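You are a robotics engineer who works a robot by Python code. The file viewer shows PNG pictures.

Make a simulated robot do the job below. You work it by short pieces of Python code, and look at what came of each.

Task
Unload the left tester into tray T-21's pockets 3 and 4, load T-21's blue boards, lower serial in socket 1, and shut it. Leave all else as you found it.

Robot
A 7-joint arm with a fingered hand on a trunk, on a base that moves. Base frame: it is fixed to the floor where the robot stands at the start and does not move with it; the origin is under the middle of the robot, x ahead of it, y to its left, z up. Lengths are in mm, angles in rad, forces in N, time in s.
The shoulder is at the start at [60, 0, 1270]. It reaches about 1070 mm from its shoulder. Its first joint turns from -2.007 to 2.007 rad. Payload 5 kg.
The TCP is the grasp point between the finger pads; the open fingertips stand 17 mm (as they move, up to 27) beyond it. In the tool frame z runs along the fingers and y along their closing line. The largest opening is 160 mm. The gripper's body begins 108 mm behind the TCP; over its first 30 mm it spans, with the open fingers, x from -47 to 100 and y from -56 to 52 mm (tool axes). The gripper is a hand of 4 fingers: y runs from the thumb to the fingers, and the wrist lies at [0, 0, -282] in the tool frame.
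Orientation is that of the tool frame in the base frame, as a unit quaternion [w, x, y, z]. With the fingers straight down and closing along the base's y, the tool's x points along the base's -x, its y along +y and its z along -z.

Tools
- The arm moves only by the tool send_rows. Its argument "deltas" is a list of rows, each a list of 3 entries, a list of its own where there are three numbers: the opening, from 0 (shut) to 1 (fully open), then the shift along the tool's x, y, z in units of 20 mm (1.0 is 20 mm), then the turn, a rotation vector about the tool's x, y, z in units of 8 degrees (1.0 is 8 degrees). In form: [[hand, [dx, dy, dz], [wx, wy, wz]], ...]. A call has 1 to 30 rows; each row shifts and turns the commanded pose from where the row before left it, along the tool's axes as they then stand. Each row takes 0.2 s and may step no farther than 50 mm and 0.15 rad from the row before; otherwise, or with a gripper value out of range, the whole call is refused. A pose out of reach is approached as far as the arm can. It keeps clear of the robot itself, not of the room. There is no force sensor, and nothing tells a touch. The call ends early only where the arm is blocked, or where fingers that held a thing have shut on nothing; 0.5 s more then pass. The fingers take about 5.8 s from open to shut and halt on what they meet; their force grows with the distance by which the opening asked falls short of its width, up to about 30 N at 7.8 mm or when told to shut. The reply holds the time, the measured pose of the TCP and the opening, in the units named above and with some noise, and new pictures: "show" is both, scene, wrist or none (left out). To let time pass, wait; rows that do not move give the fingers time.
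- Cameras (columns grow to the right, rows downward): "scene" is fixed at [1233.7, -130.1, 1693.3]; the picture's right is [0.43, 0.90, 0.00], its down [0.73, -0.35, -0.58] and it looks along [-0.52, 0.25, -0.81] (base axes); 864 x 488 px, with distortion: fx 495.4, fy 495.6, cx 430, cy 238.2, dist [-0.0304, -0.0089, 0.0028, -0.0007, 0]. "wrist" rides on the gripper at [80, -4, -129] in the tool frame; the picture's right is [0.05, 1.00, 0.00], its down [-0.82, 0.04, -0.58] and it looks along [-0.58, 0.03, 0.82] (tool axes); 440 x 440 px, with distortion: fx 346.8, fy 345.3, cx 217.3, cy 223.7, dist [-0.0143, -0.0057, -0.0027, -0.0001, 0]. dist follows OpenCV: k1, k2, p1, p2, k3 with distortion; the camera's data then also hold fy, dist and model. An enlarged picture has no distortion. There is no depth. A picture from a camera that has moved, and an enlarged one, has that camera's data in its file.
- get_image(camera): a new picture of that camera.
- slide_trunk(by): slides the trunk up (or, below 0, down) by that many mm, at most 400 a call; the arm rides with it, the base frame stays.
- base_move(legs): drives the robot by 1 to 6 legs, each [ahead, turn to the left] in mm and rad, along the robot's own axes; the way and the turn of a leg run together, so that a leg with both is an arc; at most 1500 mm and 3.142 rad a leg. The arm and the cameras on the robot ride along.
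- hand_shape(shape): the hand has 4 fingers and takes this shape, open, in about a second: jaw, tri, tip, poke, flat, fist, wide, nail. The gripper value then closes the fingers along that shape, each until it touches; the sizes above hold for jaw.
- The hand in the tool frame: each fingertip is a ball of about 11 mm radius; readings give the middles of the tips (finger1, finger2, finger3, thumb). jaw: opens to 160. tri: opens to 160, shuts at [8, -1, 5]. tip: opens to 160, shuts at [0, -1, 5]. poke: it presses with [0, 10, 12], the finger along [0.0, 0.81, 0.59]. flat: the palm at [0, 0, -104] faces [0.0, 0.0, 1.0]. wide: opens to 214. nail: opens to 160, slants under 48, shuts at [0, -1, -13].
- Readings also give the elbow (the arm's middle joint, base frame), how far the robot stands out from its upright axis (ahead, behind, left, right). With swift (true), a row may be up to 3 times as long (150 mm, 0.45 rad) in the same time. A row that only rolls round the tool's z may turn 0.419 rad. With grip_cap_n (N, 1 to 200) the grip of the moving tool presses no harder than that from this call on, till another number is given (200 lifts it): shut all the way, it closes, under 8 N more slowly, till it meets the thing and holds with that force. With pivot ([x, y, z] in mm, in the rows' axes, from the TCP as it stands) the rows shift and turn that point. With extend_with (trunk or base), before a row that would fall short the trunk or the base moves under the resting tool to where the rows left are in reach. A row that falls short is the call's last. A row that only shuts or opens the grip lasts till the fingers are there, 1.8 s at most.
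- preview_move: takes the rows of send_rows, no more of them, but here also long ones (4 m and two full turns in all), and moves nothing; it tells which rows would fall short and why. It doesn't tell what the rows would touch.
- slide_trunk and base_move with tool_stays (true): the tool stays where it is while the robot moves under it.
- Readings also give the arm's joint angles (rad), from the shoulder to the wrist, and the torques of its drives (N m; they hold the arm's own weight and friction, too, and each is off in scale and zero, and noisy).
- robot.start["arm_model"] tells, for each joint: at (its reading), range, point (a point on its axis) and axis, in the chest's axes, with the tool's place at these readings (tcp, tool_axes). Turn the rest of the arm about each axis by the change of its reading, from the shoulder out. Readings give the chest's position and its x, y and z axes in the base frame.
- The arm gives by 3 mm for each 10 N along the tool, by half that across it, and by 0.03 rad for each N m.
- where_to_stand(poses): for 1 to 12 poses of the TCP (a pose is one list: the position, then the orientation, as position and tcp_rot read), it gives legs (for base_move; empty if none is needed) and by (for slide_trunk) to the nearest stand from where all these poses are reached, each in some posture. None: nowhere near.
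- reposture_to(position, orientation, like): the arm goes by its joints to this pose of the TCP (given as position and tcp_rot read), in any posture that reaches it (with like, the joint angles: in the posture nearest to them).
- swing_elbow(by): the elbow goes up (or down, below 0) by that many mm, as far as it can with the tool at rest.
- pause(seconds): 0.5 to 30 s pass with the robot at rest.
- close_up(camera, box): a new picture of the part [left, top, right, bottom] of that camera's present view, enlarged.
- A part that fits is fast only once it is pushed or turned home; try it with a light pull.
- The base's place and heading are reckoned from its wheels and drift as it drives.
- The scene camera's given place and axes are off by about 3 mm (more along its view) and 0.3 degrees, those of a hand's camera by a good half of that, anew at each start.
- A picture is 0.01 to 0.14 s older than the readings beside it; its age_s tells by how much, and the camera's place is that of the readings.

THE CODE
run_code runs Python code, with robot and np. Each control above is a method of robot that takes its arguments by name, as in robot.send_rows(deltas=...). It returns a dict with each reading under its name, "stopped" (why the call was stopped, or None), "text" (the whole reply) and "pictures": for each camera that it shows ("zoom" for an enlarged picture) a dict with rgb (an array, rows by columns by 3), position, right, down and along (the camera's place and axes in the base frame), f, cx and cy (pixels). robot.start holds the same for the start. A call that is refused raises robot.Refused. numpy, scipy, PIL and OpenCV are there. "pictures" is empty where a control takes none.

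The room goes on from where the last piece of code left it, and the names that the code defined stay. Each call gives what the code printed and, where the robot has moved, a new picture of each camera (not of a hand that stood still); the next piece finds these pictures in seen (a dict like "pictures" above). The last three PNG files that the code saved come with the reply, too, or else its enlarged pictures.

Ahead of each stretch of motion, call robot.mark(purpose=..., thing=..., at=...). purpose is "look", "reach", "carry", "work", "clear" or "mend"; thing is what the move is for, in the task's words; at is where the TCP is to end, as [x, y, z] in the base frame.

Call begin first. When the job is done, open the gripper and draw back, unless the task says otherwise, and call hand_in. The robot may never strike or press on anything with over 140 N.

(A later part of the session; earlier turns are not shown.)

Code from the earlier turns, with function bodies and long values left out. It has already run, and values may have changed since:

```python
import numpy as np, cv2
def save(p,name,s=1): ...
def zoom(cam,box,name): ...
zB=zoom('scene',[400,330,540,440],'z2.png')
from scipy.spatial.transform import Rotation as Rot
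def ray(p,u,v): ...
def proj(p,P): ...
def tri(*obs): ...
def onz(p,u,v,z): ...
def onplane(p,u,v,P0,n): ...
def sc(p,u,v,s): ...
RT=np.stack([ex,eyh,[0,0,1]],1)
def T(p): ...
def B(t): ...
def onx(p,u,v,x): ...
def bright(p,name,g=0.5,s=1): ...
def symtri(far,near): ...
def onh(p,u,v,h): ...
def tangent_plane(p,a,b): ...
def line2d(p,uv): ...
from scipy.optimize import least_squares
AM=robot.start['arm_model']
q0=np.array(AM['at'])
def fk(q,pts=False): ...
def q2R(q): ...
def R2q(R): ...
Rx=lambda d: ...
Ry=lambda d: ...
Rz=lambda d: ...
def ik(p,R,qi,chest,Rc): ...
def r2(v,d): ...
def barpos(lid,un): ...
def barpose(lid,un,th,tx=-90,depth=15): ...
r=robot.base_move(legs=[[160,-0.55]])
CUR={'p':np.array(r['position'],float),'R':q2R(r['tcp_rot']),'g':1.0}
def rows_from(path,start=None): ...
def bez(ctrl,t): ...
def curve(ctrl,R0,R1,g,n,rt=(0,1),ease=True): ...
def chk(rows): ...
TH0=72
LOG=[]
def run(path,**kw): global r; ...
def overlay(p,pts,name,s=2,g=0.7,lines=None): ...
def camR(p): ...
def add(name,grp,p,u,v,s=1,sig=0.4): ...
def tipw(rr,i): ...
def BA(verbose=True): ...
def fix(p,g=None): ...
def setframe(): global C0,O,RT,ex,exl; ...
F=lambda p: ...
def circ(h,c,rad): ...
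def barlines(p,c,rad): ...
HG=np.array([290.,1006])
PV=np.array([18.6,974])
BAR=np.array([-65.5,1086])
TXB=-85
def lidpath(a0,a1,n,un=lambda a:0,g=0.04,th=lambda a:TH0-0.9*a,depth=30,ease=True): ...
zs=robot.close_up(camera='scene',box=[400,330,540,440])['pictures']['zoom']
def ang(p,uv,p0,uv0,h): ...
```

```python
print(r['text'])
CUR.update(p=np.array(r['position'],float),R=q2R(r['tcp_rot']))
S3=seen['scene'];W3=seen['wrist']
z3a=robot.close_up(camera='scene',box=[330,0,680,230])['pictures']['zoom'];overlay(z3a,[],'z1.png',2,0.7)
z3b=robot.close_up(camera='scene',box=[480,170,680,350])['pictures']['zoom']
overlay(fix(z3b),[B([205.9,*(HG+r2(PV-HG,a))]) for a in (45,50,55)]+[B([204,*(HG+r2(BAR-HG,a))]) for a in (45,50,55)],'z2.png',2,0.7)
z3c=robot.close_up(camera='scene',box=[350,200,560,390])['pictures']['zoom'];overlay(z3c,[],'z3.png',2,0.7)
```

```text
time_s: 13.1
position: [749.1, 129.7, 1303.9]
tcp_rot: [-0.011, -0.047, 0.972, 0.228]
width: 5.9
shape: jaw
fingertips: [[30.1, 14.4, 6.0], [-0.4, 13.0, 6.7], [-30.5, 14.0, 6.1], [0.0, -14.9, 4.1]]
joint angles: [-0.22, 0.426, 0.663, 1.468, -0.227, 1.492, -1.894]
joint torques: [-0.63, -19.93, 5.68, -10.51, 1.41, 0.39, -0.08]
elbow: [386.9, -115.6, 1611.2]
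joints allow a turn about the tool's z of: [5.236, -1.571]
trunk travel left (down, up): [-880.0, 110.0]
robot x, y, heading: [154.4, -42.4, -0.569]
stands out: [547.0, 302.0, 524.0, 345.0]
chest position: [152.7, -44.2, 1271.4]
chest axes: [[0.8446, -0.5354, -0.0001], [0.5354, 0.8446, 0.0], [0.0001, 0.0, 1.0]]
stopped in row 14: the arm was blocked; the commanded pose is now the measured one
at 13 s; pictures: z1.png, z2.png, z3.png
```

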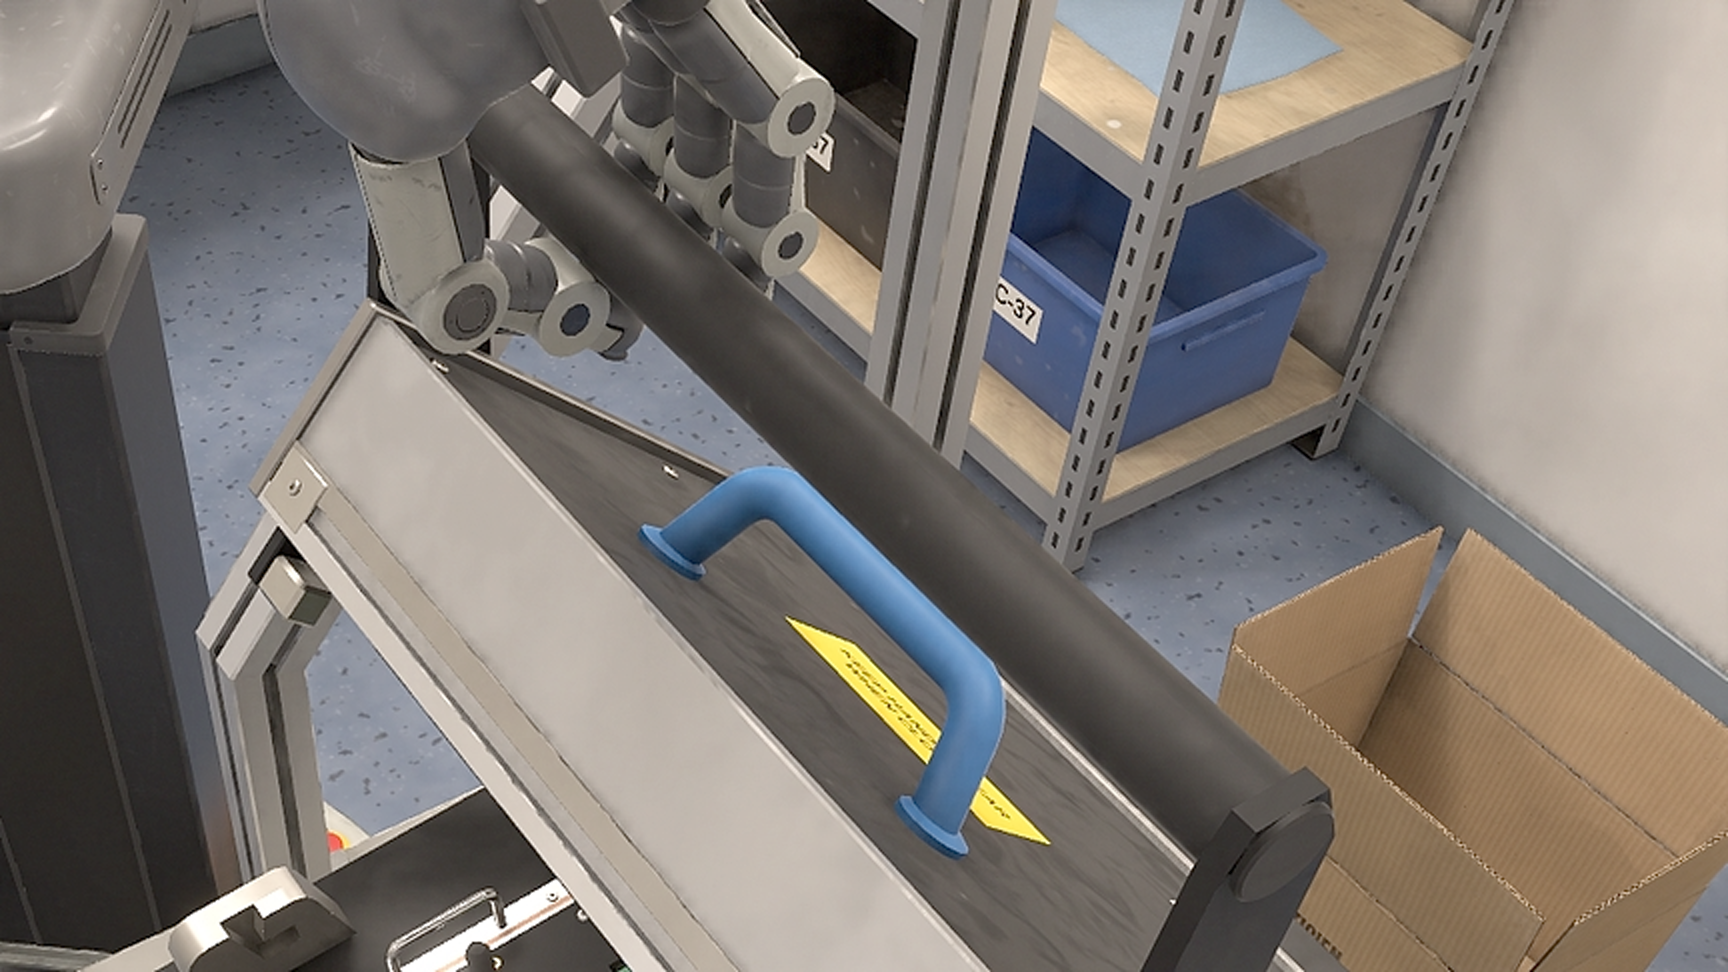

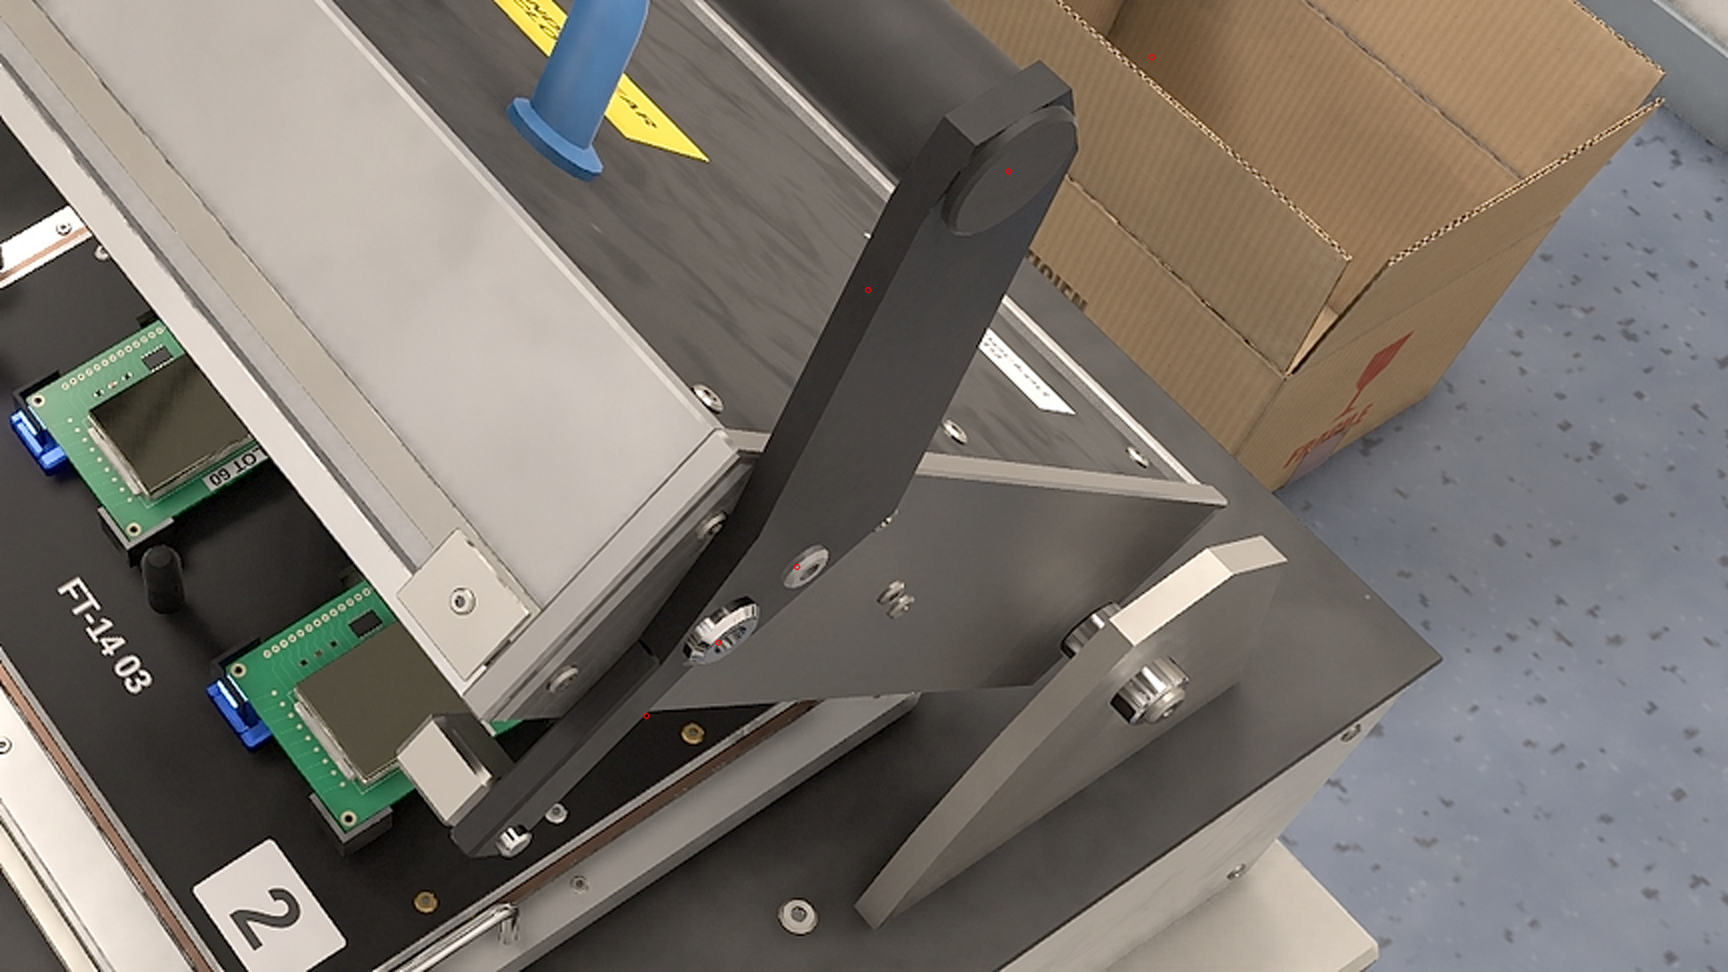

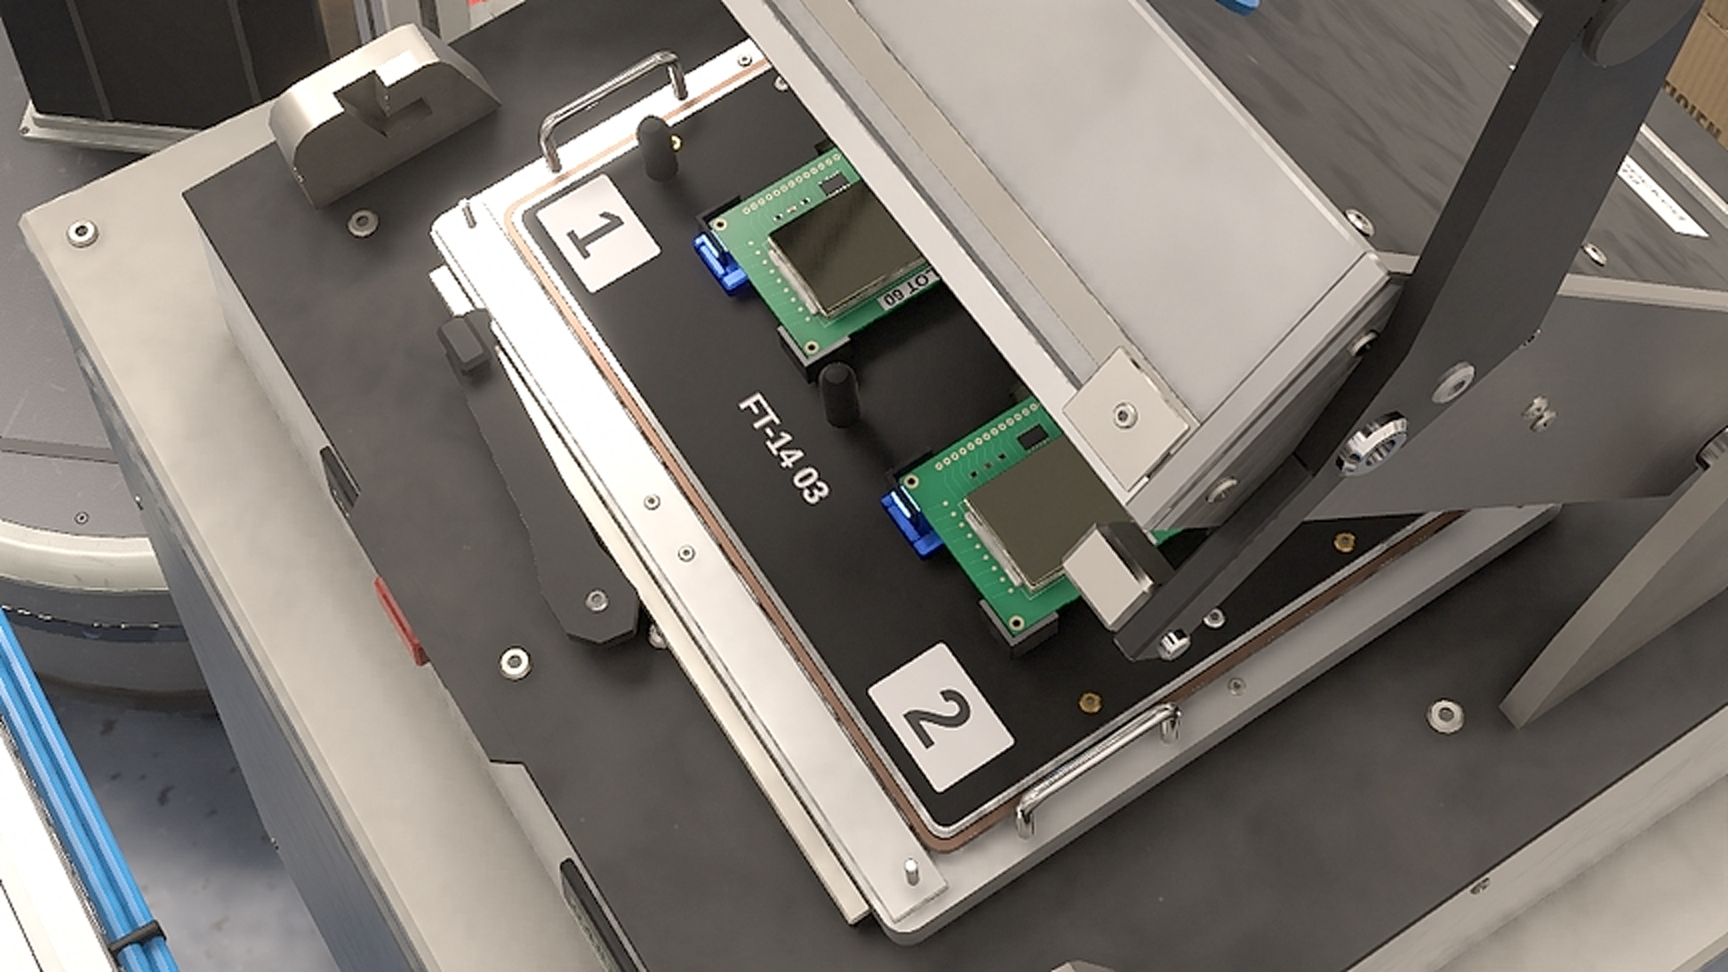

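```python
run(lidpath(50.7,51.8,2,ease=False))
z4b=robot.close_up(camera='scene',box=[480,170,680,350])['pictures']['zoom']
def shift(a,b,box):
    x0,y0,x1,y1=box;g=lambda p:cv2.cvtColor(p['rgb'],cv2.COLOR_RGB2GRAY).astype(np.float32)
    m=cv2.matchTemplate(g(b),g(a)[y0:y1,x0:x1],cv2.TM_CCOEFF_NORMED);_,mx,_,l=cv2.minMaxLoc(m);return l[0]-x0,l[1]-y0,round(mx,2)
print(shift(z3b,z4b,(200,265,270,340)),'(1 degree is about 9 px each way)')
```

```text
stopped None t 13.9 T [ -87.27  133.28 1302.9 ] err(T) [ -2.27 -12.6   -4.84] rot [ 0.34  0.83 -0.78] w 6.1
 tips [[30.1, 14.4, 6.0], [-0.4, 13.0, 6.7], [-30.5, 14.0, 6.1], [0.0, -16.8, 4.2]] 
 q [-0.244, 0.438, 0.654, 1.45, -0.257, 1.511, -1.871] 
 tau [-17.04, -34.67, 21.08, -24.31, 1.08, -0.81, 0.04] elbow [390.0, -114.5, 1607.7] chest [151.0, -47.4, 1269.4]
(0, 0, 1.0) (1 degree is about 9 px each way)
at 14 s; pictures: scene, wrist, 051_zoom.png
```

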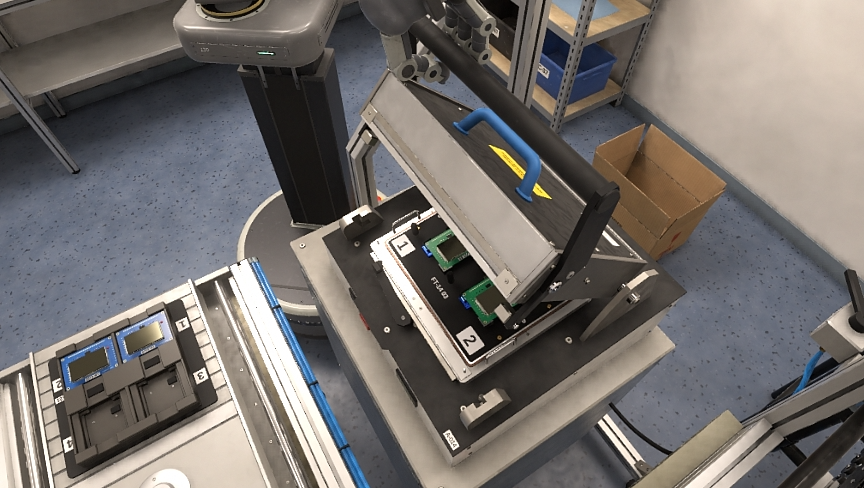

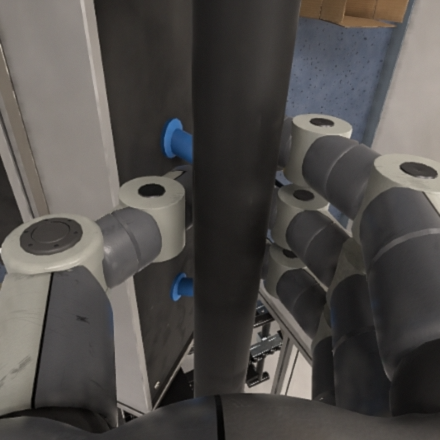

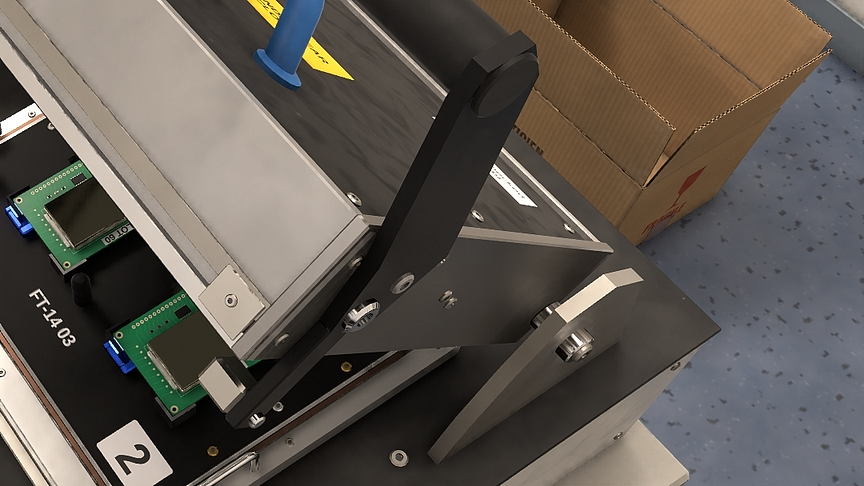

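```python
def armgeo(rr):
    q=np.array(rr['joint angles']);ch=np.array(rr['chest position']);Rc=np.array(rr['chest axes']).T
    R=np.eye(3);t=np.zeros(3);pts=[];ax=[]
    for i in range(7):
        a=np.array(AM['axis'][i]);a=a/np.linalg.norm(a);p=np.array(AM['point'][i])
        pts.append(ch+Rc@(R@p+t));ax.append(Rc@R@a)
        Ri=Rot.from_rotvec(a*(q[i]-q0[i])).as_matrix();t=R@(p-Ri@p)+t;R=R@Ri
    return np.array(pts),np.array(ax)
pts,ax=armgeo(r);dt=np.array(r['joint torques'])-np.array(LOG[-2]['joint torques']);print(dt)
print('elbow',T(pts[3]),'wrist',T(pts[5]),'tcp',T(r['position']))
cands=[('fore',s,pts[3]+s*(pts[5]-pts[3])) for s in (.2,.4,.5,.6,.7,.8,.9,1,1.1)]+[('hand',s,pts[5]+s*(np.array(r['position'])-pts[5])) for s in (.1,.2,.3,.5)]
for nm,s,c in cands:
    nj=4 if nm=='fore' else 6
    J=np.array([np.cross(ax[i],(c-pts[i])/1000) if i<nj else np.zeros(3) for i in range(7)])
    Fx=np.linalg.lstsq(-J,dt,rcond=None)[0];print(nm,s,T(c),'F(T)',RT.T@Fx,round(np.linalg.norm(Fx)),'res',(-J@Fx-dt))
print(np.array(r['joint angles'])-LOG[-2]['joint angles'])
```

```text
[-16.41 -14.74  15.4  -13.8   -0.33  -1.2    0.12]
elbow [-467.71  -72.44 1606.67] wrist [ -84.81   11.32 1556.7 ] tcp [ -87.27  133.28 1302.9 ]
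fore 0.2 [-391.13  -55.69 1596.67] F(T) [-119.76  -52.35 -173.21] 217 res [-2.44 -0.79 -6.73  0.    0.33  1.2  -0.12]
fore 0.4 [-314.55  -38.93 1586.68] F(T) [-68.43 -48.99 -90.56] 124 res [-1.98 -0.64 -4.09  0.    0.33  1.2  -0.12]
fore 0.5 [-276.26  -30.56 1581.68] F(T) [-56.89 -45.32 -73.54] 103 res [-1.7  -0.55 -3.22  0.    0.33  1.2  -0.12]
fore 0.6 [-237.97  -22.18 1576.69] F(T) [-48.77 -41.82 -62.02] 89 res [-1.43 -0.47 -2.54  0.    0.33  1.2  -0.12]
fore 0.7 [-199.68  -13.8  1571.69] F(T) [-42.69 -38.65 -53.67] 79 res [-1.18 -0.39 -1.99  0.    0.33  1.2  -0.12]
fore 0.8 [-161.39   -5.43 1566.69] F(T) [-37.95 -35.83 -47.34] 70 res [-0.96 -0.31 -1.54  0.    0.33  1.2  -0.12]
fore 0.9 [-123.1     2.95 1561.7 ] F(T) [-34.15 -33.34 -42.37] 64 res [-0.75 -0.25 -1.17  0.    0.33  1.2  -0.12]
fore 1 [ -84.81   11.32 1556.7 ] F(T) [-31.02 -31.13 -38.35] 58 res [-0.57 -0.19 -0.85  0.    0.33  1.2  -0.12]
fore 1.1 [ -46.52   19.7  1551.7 ] F(T) [-28.39 -29.18 -35.04] 54 res [-0.4  -0.13 -0.59  0.    0.33  1.2  -0.12]
hand 0.1 [ -85.06   23.52 1531.32] F(T) [-28.33 -31.22 -36.4 ] 56 res [-0.33 -0.05 -0.55 -0.05  1.41  0.89 -0.12]
hand 0.2 [ -85.3    35.72 1505.94] F(T) [-25.52 -31.06 -34.68] 53 res [-0.02  0.08 -0.31 -0.04  2.46  0.69 -0.12]
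hand 0.3 [ -85.55   47.91 1480.56] F(T) [-22.81 -30.68 -33.22] 51 res [ 0.35  0.23 -0.11  0.    3.48  0.6  -0.12]
hand 0.5 [ -86.04   72.3  1429.8 ] F(T) [-18.11 -29.44 -31.  ] 46 res [ 1.22  0.63  0.13  0.1   5.38  0.66 -0.12]
[-0.02  0.01 -0.01 -0.02 -0.03  0.02  0.02]
at 14 s; pictures: none, as the robot has not moved
```

```python
robot.mark(purpose='mend',thing='left tester lid (wrist down, clear of the thing overhead)',at=[float(x) for x in barpose(54,0,60,tx=TXB,depth=30)[0]])
seq=[(50.3,28),(50.2,34),(50.2,41),(50.5,48),(51.5,54),(53,58),(54,60)]
path=[(*barpose(a,0,th,tx=TXB,depth=30),0.04) for a,th in seq]
print(robot.preview_move(deltas=rows_from(path+[(*barpose(a,0,60,tx=TXB,depth=30),0.04) for a in (60,70,80,90)]))['text'])
run(path)
z5b=robot.close_up(camera='scene',box=[480,170,680,350])['pictures']['zoom']
print(shift(z3b,z5b,(200,265,270,340)))
overlay(fix(z5b),[B([204,*(HG+r2(BAR-HG,a))]) for a in (50,52,54)],'z2.png',1,0.7)
```

```text
every row is in reach
fingertips at the last pose, as now bent (base frame): [[694.0, 394.0, 1356.0], [724.0, 398.0, 1354.0], [754.0, 400.0, 1355.0], [726.0, 381.0, 1331.0]]
stopped None t 15.8 T [ -84.4   168.78 1324.  ] err(T) [ 0.6  -2.97 -1.63] rot [-0.03  0.27 -0.19] w 7.1
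 tips [[30.1, 14.4, 6.0], [-0.1, 13.5, 6.4], [-30.5, 14.0, 6.1], [0.0, -18.0, 5.3]] 
 q [0.049, 0.567, 0.838, 1.593, 0.283, 1.422, -2.222] 
 tau [-0.75, -20.56, 10.35, -9.89, 3.28, 1.7, -0.04] elbow [405.9, -183.2, 1583.3] chest [153.2, -42.1, 1269.9]
(22, -24, 0.86)
at 16 s; pictures: scene, wrist, z2.png
```

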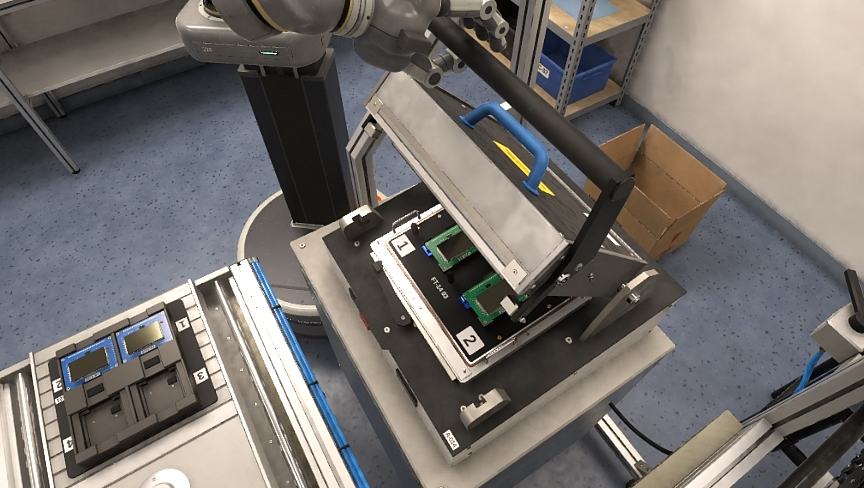

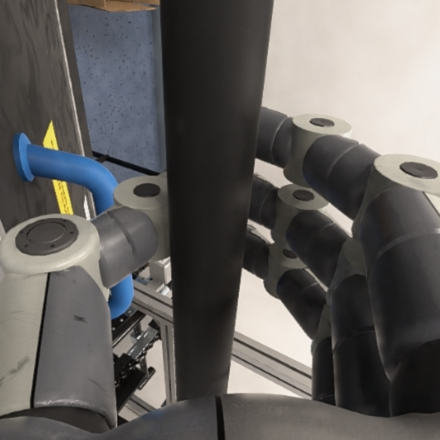

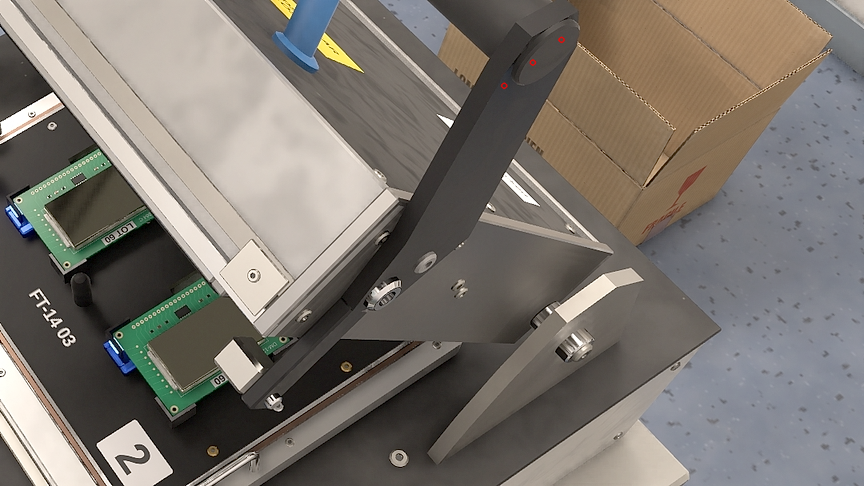

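```python
def lidangle(save_=None):
    z=robot.close_up(camera='scene',box=[500,110,760,330])['pictures']['zoom']
    overlay(fix(z),[B([205.9,*(HG+r2(PV-HG,a))]) for a in range(50,101,5)]+[B([204,*(HG+r2(BAR-HG,a))]) for a in range(50,101,5)],'z2.png',1,0.7)
    return z
robot.mark(purpose='work',thing='left tester lid (open it)',at=[float(x) for x in barpose(80,0,62,tx=TXB,depth=91)[0]])
seq=[(53.5,48,60),(53.5,70,60),(54,88,60),(57,91,60),(60,91,60),(62,91,60),(63,91,60)]
run([(*barpose(a,0,th,tx=TXB,depth=d),0.04) for a,d,th in seq]);z6=lidangle()
```

```text
stopped None t 17.8 T [ -84.4   276.65 1312.8 ] err(T) [ 0.6  -2.04 -0.77] rot [-0.03  0.18 -0.25] w 6.7
 tips [[30.1, 14.4, 6.0], [-0.1, 13.5, 6.4], [-30.5, 14.0, 6.1], [0.5, -16.3, 4.8]] 
 q [-0.126, 0.583, 0.852, 1.618, 0.394, 1.196, -2.084] 
 tau [-0.19, -20.13, 9.61, -9.41, 2.38, 0.82, -0.01] elbow [429.1, -145.8, 1578.5] chest [152.7, -42.2, 1269.9]
at 18 s; pictures: scene, wrist, z2.png
```

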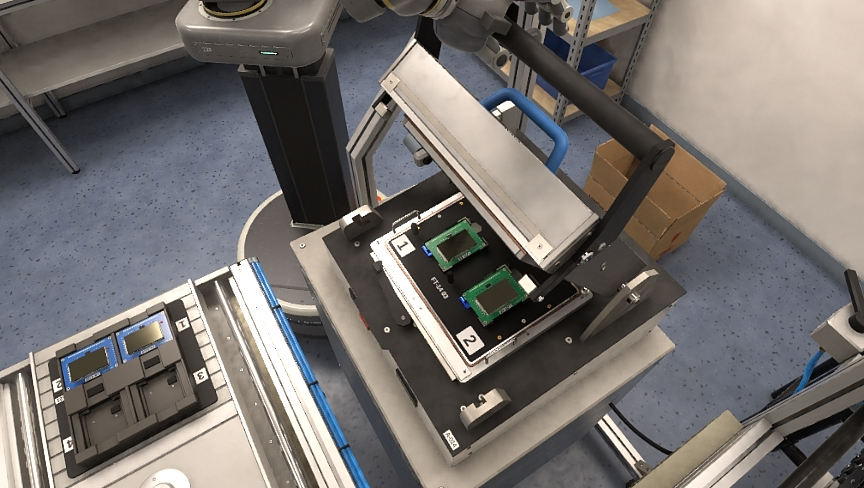

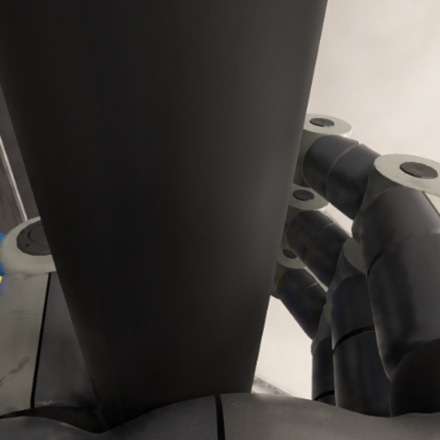

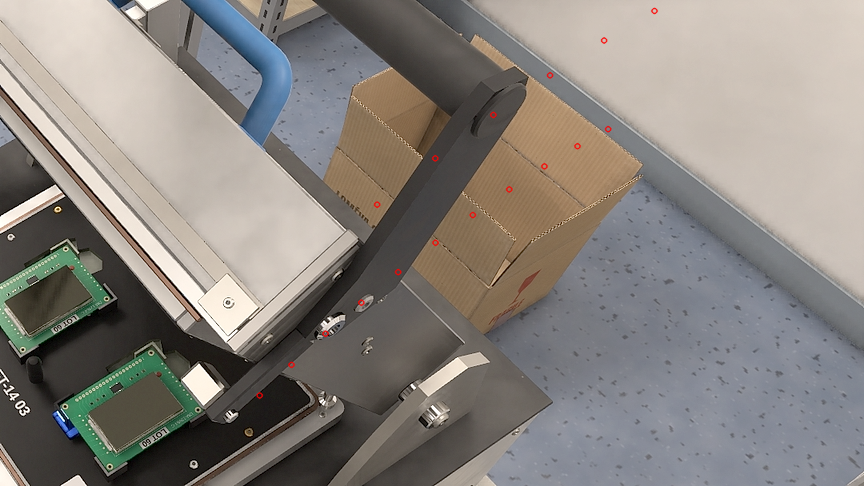

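```python
a=63
while a<83:
    a2=a+3.4
    run([(*barpose(x,0,60,tx=TXB,depth=91),0.04) for x in (a2,)]);a=a2
    e=np.linalg.norm(np.array(r['position'])-CUR['p'])
    if e>4.5 or r['stopped']: break
print(a);z7=lidangle()
```

```text
stopped None t 18.4 T [ -84.15  298.54 1319.5 ] err(T) [ 0.85 -1.25  1.21] rot [-0.18  0.28 -0.19] w 7.1
 tips [[30.1, 14.4, 6.0], [-0.1, 13.5, 6.4], [-30.5, 14.0, 6.1], [0.2, -16.6, 3.6]] 
 q [-0.168, 0.581, 0.853, 1.604, 0.4, 1.168, -2.044] 
 tau [-0.67, -19.53, 8.89, -10.15, 2.11, 0.78, 0.04] elbow [431.1, -137.7, 1579.9] chest [153.5, -42.9, 1271.4]
stopped None t 19.2 T [ -84.13  318.14 1320.8 ] err(T) [ 0.87 -2.99 -0.96] rot [-0.45  0.14 -0.15] w 6.5
 tips [[30.1, 14.4, 6.0], [-0.1, 13.5, 6.4], [-30.5, 14.0, 6.1], [0.2, -16.6, 3.6]] 
 q [-0.209, 0.581, 0.85, 1.59, 0.408, 1.133, -2.004] 
 tau [-0.27, -19.53, 8.47, -9.1, 1.84, 0.51, -0.01] elbow [433.7, -128.7, 1579.6] chest [153.5, -43.1, 1271.3]
stopped None t 19.9 T [ -82.49  341.8  1323.  ] err(T) [ 2.51 -0.84 -0.95] rot [-0.45  0.04 -0.2 ] w 7.7
 tips [[30.1, 14.4, 6.0], [-0.1, 13.5, 6.4], [-30.5, 14.0, 6.1], [0.2, -16.6, 3.6]] 
 q [-0.257, 0.59, 0.846, 1.569, 0.412, 1.101, -1.965] 
 tau [0.39, -20.39, 9.22, -10.13, 1.95, 0.58, -0.02] elbow [438.2, -117.9, 1579.3] chest [153.4, -42.6, 1271.3]
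stopped None t 20.5 T [ -82.33  359.88 1326.6 ] err(T) [ 2.67 -4.37  1.74] rot [ 0.08  0.33 -0.29] w 8.5
 tips [[30.1, 14.4, 6.0], [-0.1, 13.5, 6.4], [-30.5, 14.0, 6.1], [0.2, -16.6, 3.6]] 
 q [-0.309, 0.593, 0.824, 1.55, 0.436, 1.08, -1.946] 
 tau [-4.0, -20.57, 11.69, -9.11, 2.29, 0.49, -0.02] elbow [441.4, -105.8, 1575.8] chest [153.2, -44.2, 1271.4]
76.60000000000002
at 20 s; pictures: scene, wrist, z2.png
```

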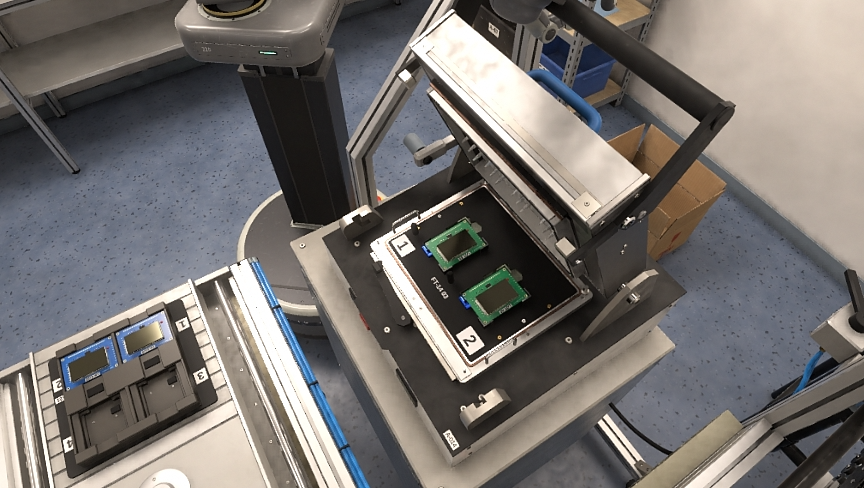

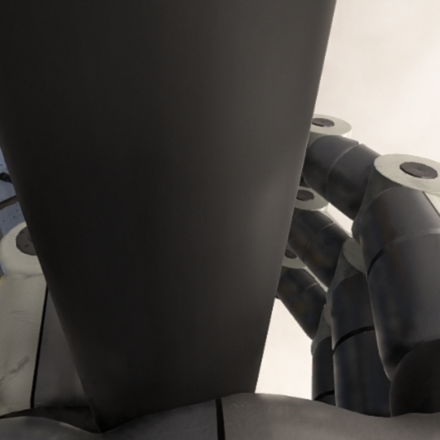

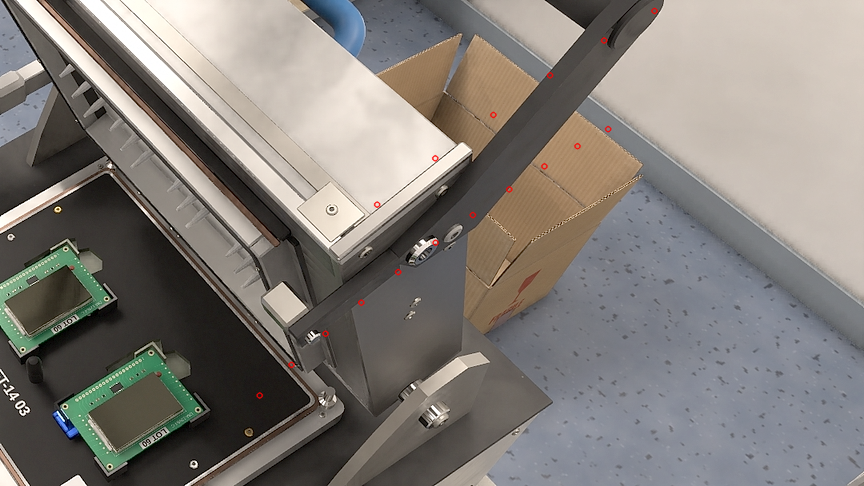

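```python
def contact(r,ref):
    pts,ax=armgeo(r);dt=np.array(r['joint torques'])-ref;print(dt)
    cands=[('fore',s,pts[3]+s*(pts[5]-pts[3])) for s in (.2,.4,.6,.8,1)]+[('hand',s,pts[5]+s*(np.array(r['position'])-pts[5])) for s in (.3,.63,1)]
    for nm,s,c in cands:
        nj=4 if nm=='fore' else 6
        J=np.array([np.cross(ax[i],(c-pts[i])/1000) if i<nj else np.zeros(3) for i in range(7)])
        Fx=np.linalg.lstsq(-J,dt,rcond=None)[0];print(nm,s,T(c),'F(T)',RT.T@Fx,round(np.linalg.norm(Fx)),'res',(-J@Fx-dt))
contact(r,np.mean([l['joint torques'] for l in LOG[-4:-1]],0))
s7a=robot.close_up(camera='scene',box=[405,205,505,285])['pictures']['zoom'];overlay(s7a,[],'z1.png',2,0.6)
s7b=robot.close_up(camera='scene',box=[445,255,545,335])['pictures']['zoom'];overlay(s7b,[],'z2.png',2,0.6)
s7c=robot.close_up(camera='scene',box=[340,0,740,390])['pictures']['zoom'];overlay(s7c,[],'z3.png',2,0.7)
```

```text
[-3.82 -0.75  2.83  0.68  0.32 -0.13 -0.02]
fore 0.2 [-349.35  -30.84 1555.27] F(T) [  3.03 -14.31   4.27] 15 res [-0.41 -0.25 -1.48  0.   -0.32  0.13  0.02]
fore 0.4 [-282.71    5.6  1533.44] F(T) [  1.18 -11.37   1.06] 11 res [-0.37 -0.22 -0.94  0.   -0.32  0.13  0.02]
fore 0.6 [-216.07   42.05 1511.61] F(T) [ 0.86 -9.35  0.15] 9 res [-0.28 -0.17 -0.58  0.   -0.32  0.13  0.02]
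fore 0.8 [-149.43   78.5  1489.78] F(T) [ 0.82 -7.86 -0.22] 8 res [-0.19 -0.11 -0.34  0.   -0.32  0.13  0.02]
fore 1 [ -82.79  114.95 1467.95] F(T) [ 0.85 -6.73 -0.4 ] 7 res [-0.1  -0.06 -0.17  0.   -0.32  0.13  0.02]
hand 0.3 [ -82.65  188.43 1425.54] F(T) [ 0.99 -6.44 -0.48] 7 res [-0.03  0.04 -0.03 -0.07 -0.09  0.3   0.02]
hand 0.63 [ -82.5   269.25 1378.9 ] F(T) [ 0.9  -6.19 -0.42] 6 res [ 0.06  0.25  0.06 -0.13  0.15  0.46  0.02]
hand 1 [ -82.33  359.88 1326.6 ] F(T) [ 0.65 -6.03 -0.16] 6 res [ 0.15  0.54  0.09 -0.17  0.37  0.57  0.02]
at 20 s; pictures: z1.png, z2.png, z3.png
```

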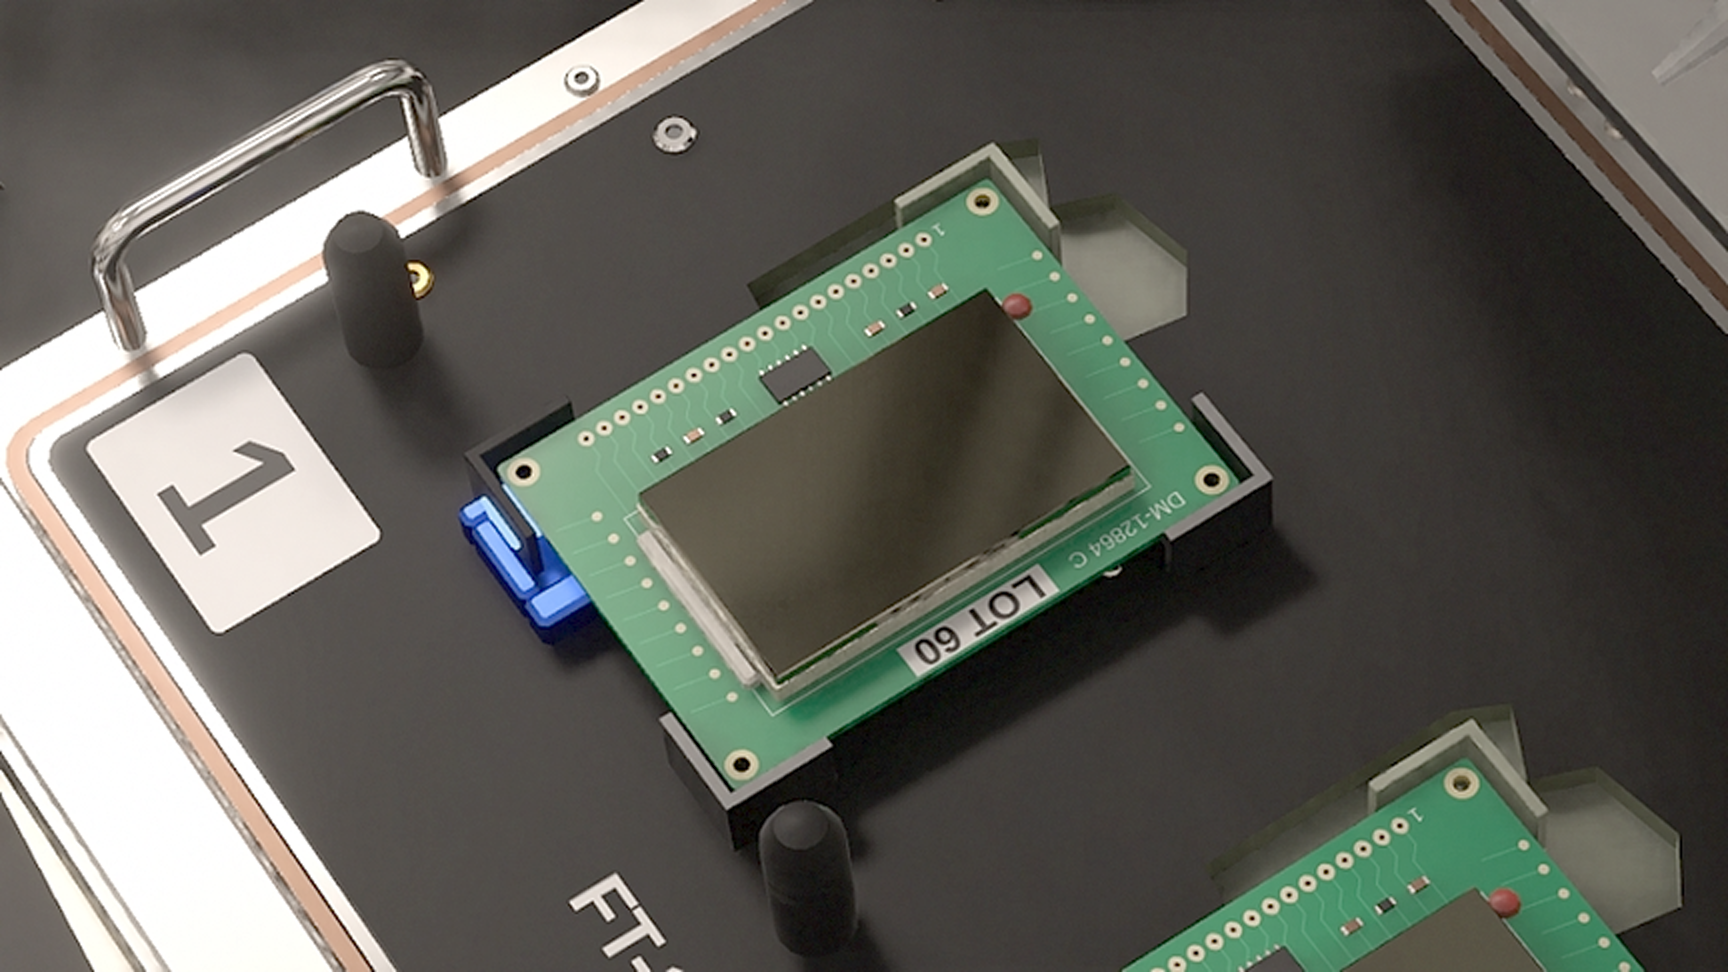

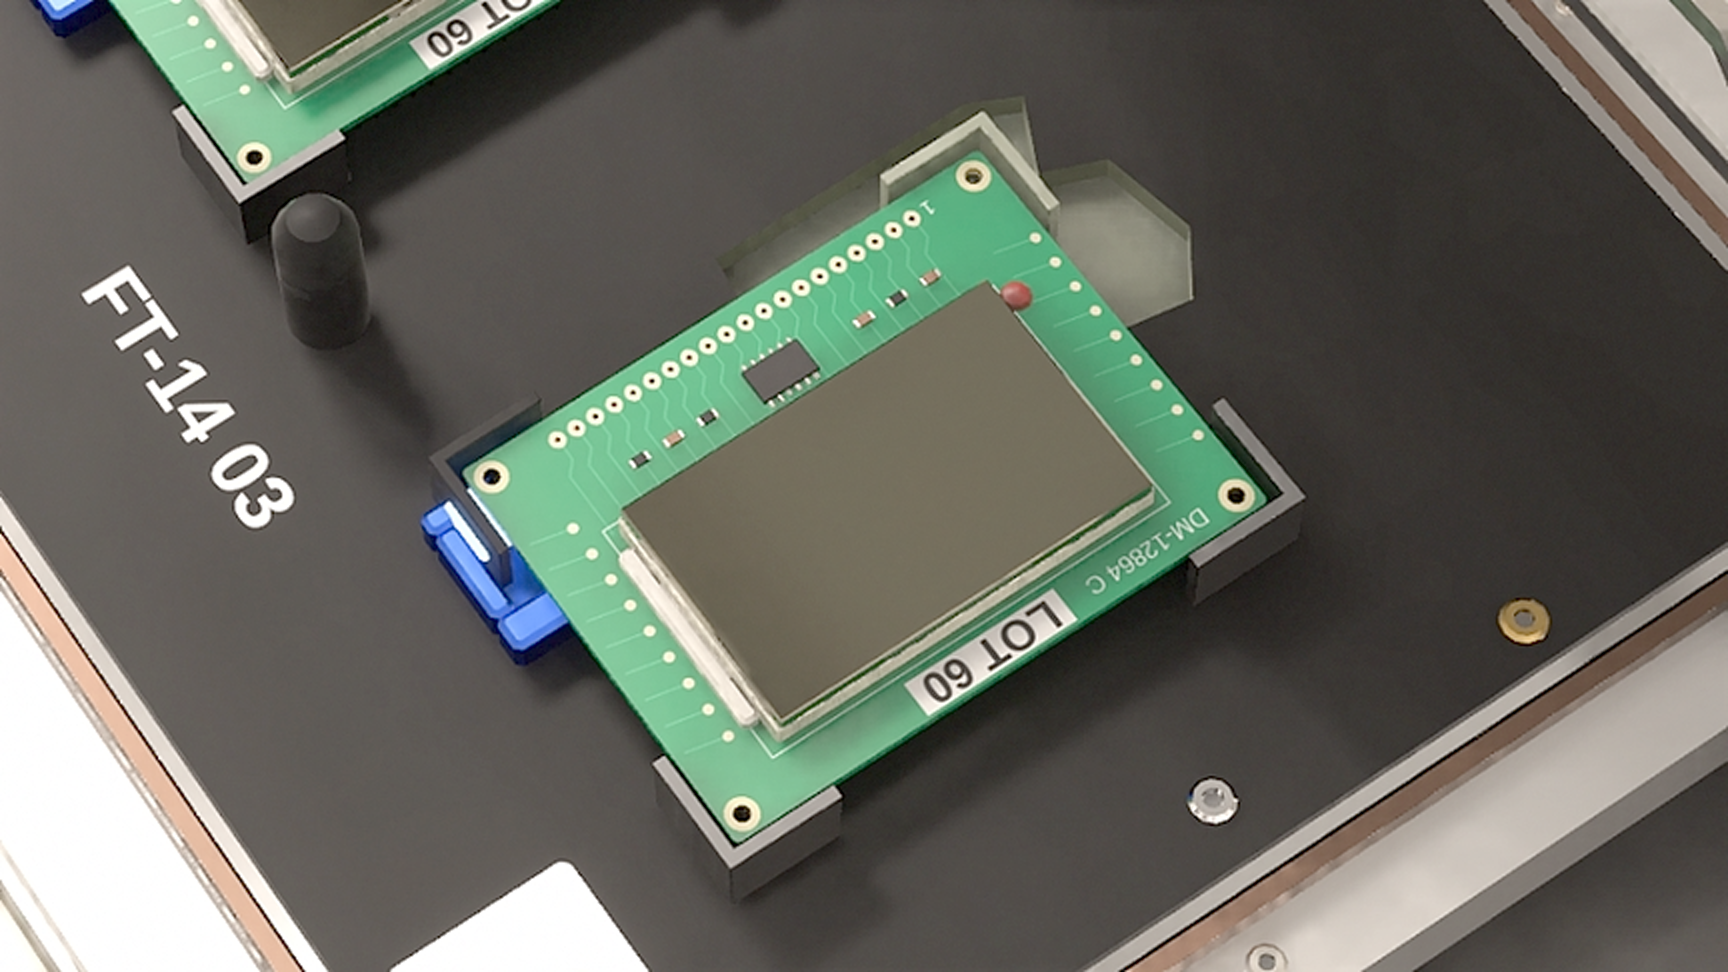

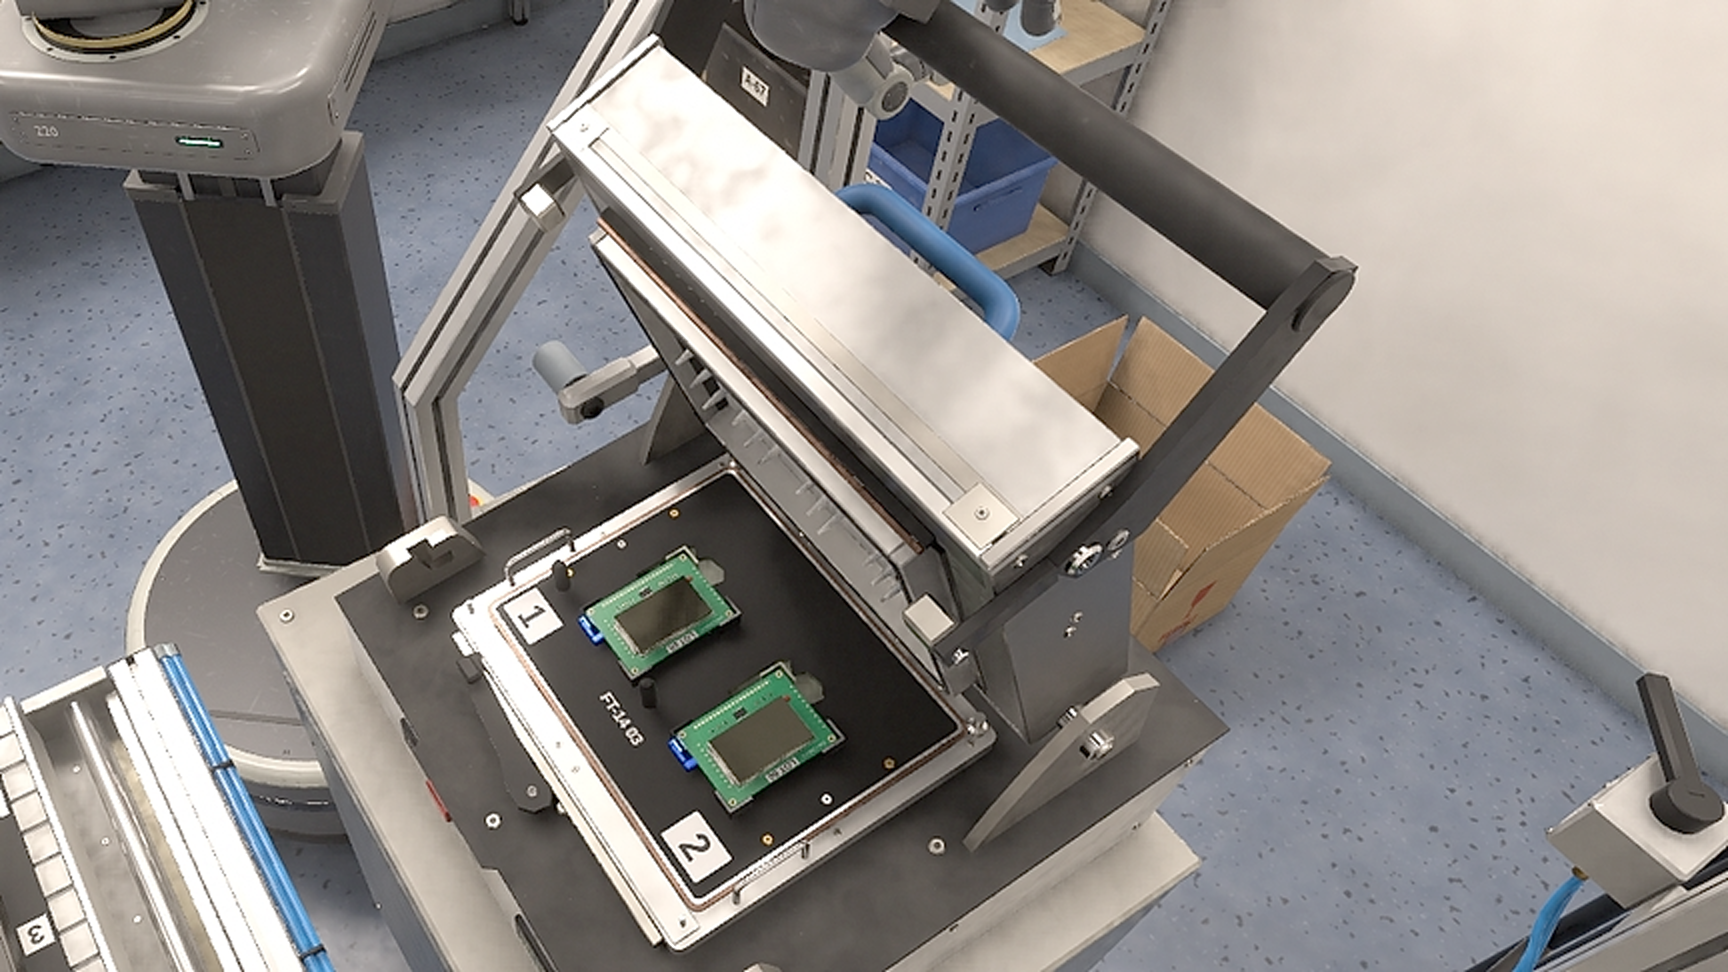

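```python
TILT=7.5
HOL=np.array([[-31.6,43.3,0],[31.6,43.3,0],[31.6,-43.3,0],[-31.6,-43.3,0]])  # a,b,c,d
def pnp(p,uvs,model,x0,free_tilt=False):
    def f(x):
        R=RT@Rx(x[4] if free_tilt else x0[4])@Ry(x[5] if free_tilt else 0)@Rz(x[3]);return (proj(p,B(x[:3])+model@R.T)-uvs).ravel()
    s=least_squares(f,np.array(x0,float));return s.x,np.abs(s.fun).max()
h2=lambda L,s=2:(np.array(L,float)+.5)/s-.5
g1=[(982,201),(1211,480),(742,765),(523,472)];g2=[(973,176),(1236,495),(743,813),(492,477)]
for ft in (False,True):
    print(pnp(fix(s7a),h2(g1),HOL,[-55,110,930,0,TILT,0],ft));print(pnp(fix(s7b),h2(g2),HOL,[55,110,930,0,TILT,0],ft))
f7=fix(s7c)
def sym1(p,a,b,s=2): return symtri(sc(p,*a,s),sc(p,*b,s))
print('lid front lower edge',sym1(f7,(985,566),(549,124)))
print('lid front upper edge',sym1(f7,(1137,447),(655,35)))
print('press plate front',sym1(f7,(895,560),(590,235)))
print('hook block',sym1(f7,(903,612),(540,228)))
print('pivot',onh(f7,1084/2,560/2,205.9),[ (a,HG+r2(PV-HG,a)) for a in (72,73,74)])
print('hook tip',[ (a,HG+r2(np.array([28,885])-HG,a)) for a in (73,78,83)])
print('pins',sym1(f7,(647,686),(647,686)))
```

```text
(array([-57.48, 141.63, 921.97,  -0.  ,   7.5 ,   0.  ]), np.float64(0.5944248835040185))
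(array([ 70.24, 141.92, 921.01,   0.01,   7.5 ,   0.  ]), np.float64(0.5079548243163856))
(array([-57.65, 141.77, 921.66,   0.14,   7.16,   0.53]), np.float64(0.13353308281307363))
(array([ 70.46, 141.71, 921.56,   0.17,   6.98,   0.41]), np.float64(0.06995580814987079))
lid front lower edge (np.float64(190.7), array([  -0.03,  131.59, 1272.42]), np.float64(1.3))
lid front upper edge (np.float64(191.1), array([  -0.03,  205.93, 1305.81]), np.float64(0.5))
press plate front (np.float64(144.2), array([  -0.03,  131.8 , 1223.96]), np.float64(0.9))
hook block (np.float64(169.8), array([  -0.03,  113.55, 1221.76]), np.float64(1.6))
pivot [ 181.35 1257.7 ] [(72, array([ 175.7 , 1254.23])), (73, array([ 180.05, 1256.19])), (74, array([ 184.43, 1258.07]))]
hook tip [(73, array([  97.69, 1221.17])), (78, array([ 117.17, 1237.12])), (83, array([ 137.97, 1251.3 ]))]
pins (np.float64(-0.0), array([ -0.03,  92.13, 936.73]), np.float64(0.0))
at 20 s; pictures: none, as the robot has not moved
```

```python
t1=robot.close_up(camera='scene',box=[100,305,180,375])['pictures']['zoom'];overlay(t1,[],'z1.png',2,0.55)
t2=robot.close_up(camera='scene',box=[115,360,205,440])['pictures']['zoom'];overlay(t2,[],'z2.png',2,0.5)
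t3=robot.close_up(camera='scene',box=[55,385,145,465])['pictures']['zoom'];overlay(t3,[],'z3.png',2,0.5)
```

```text
at 20 s; pictures: z1.png, z2.png, z3.png
```

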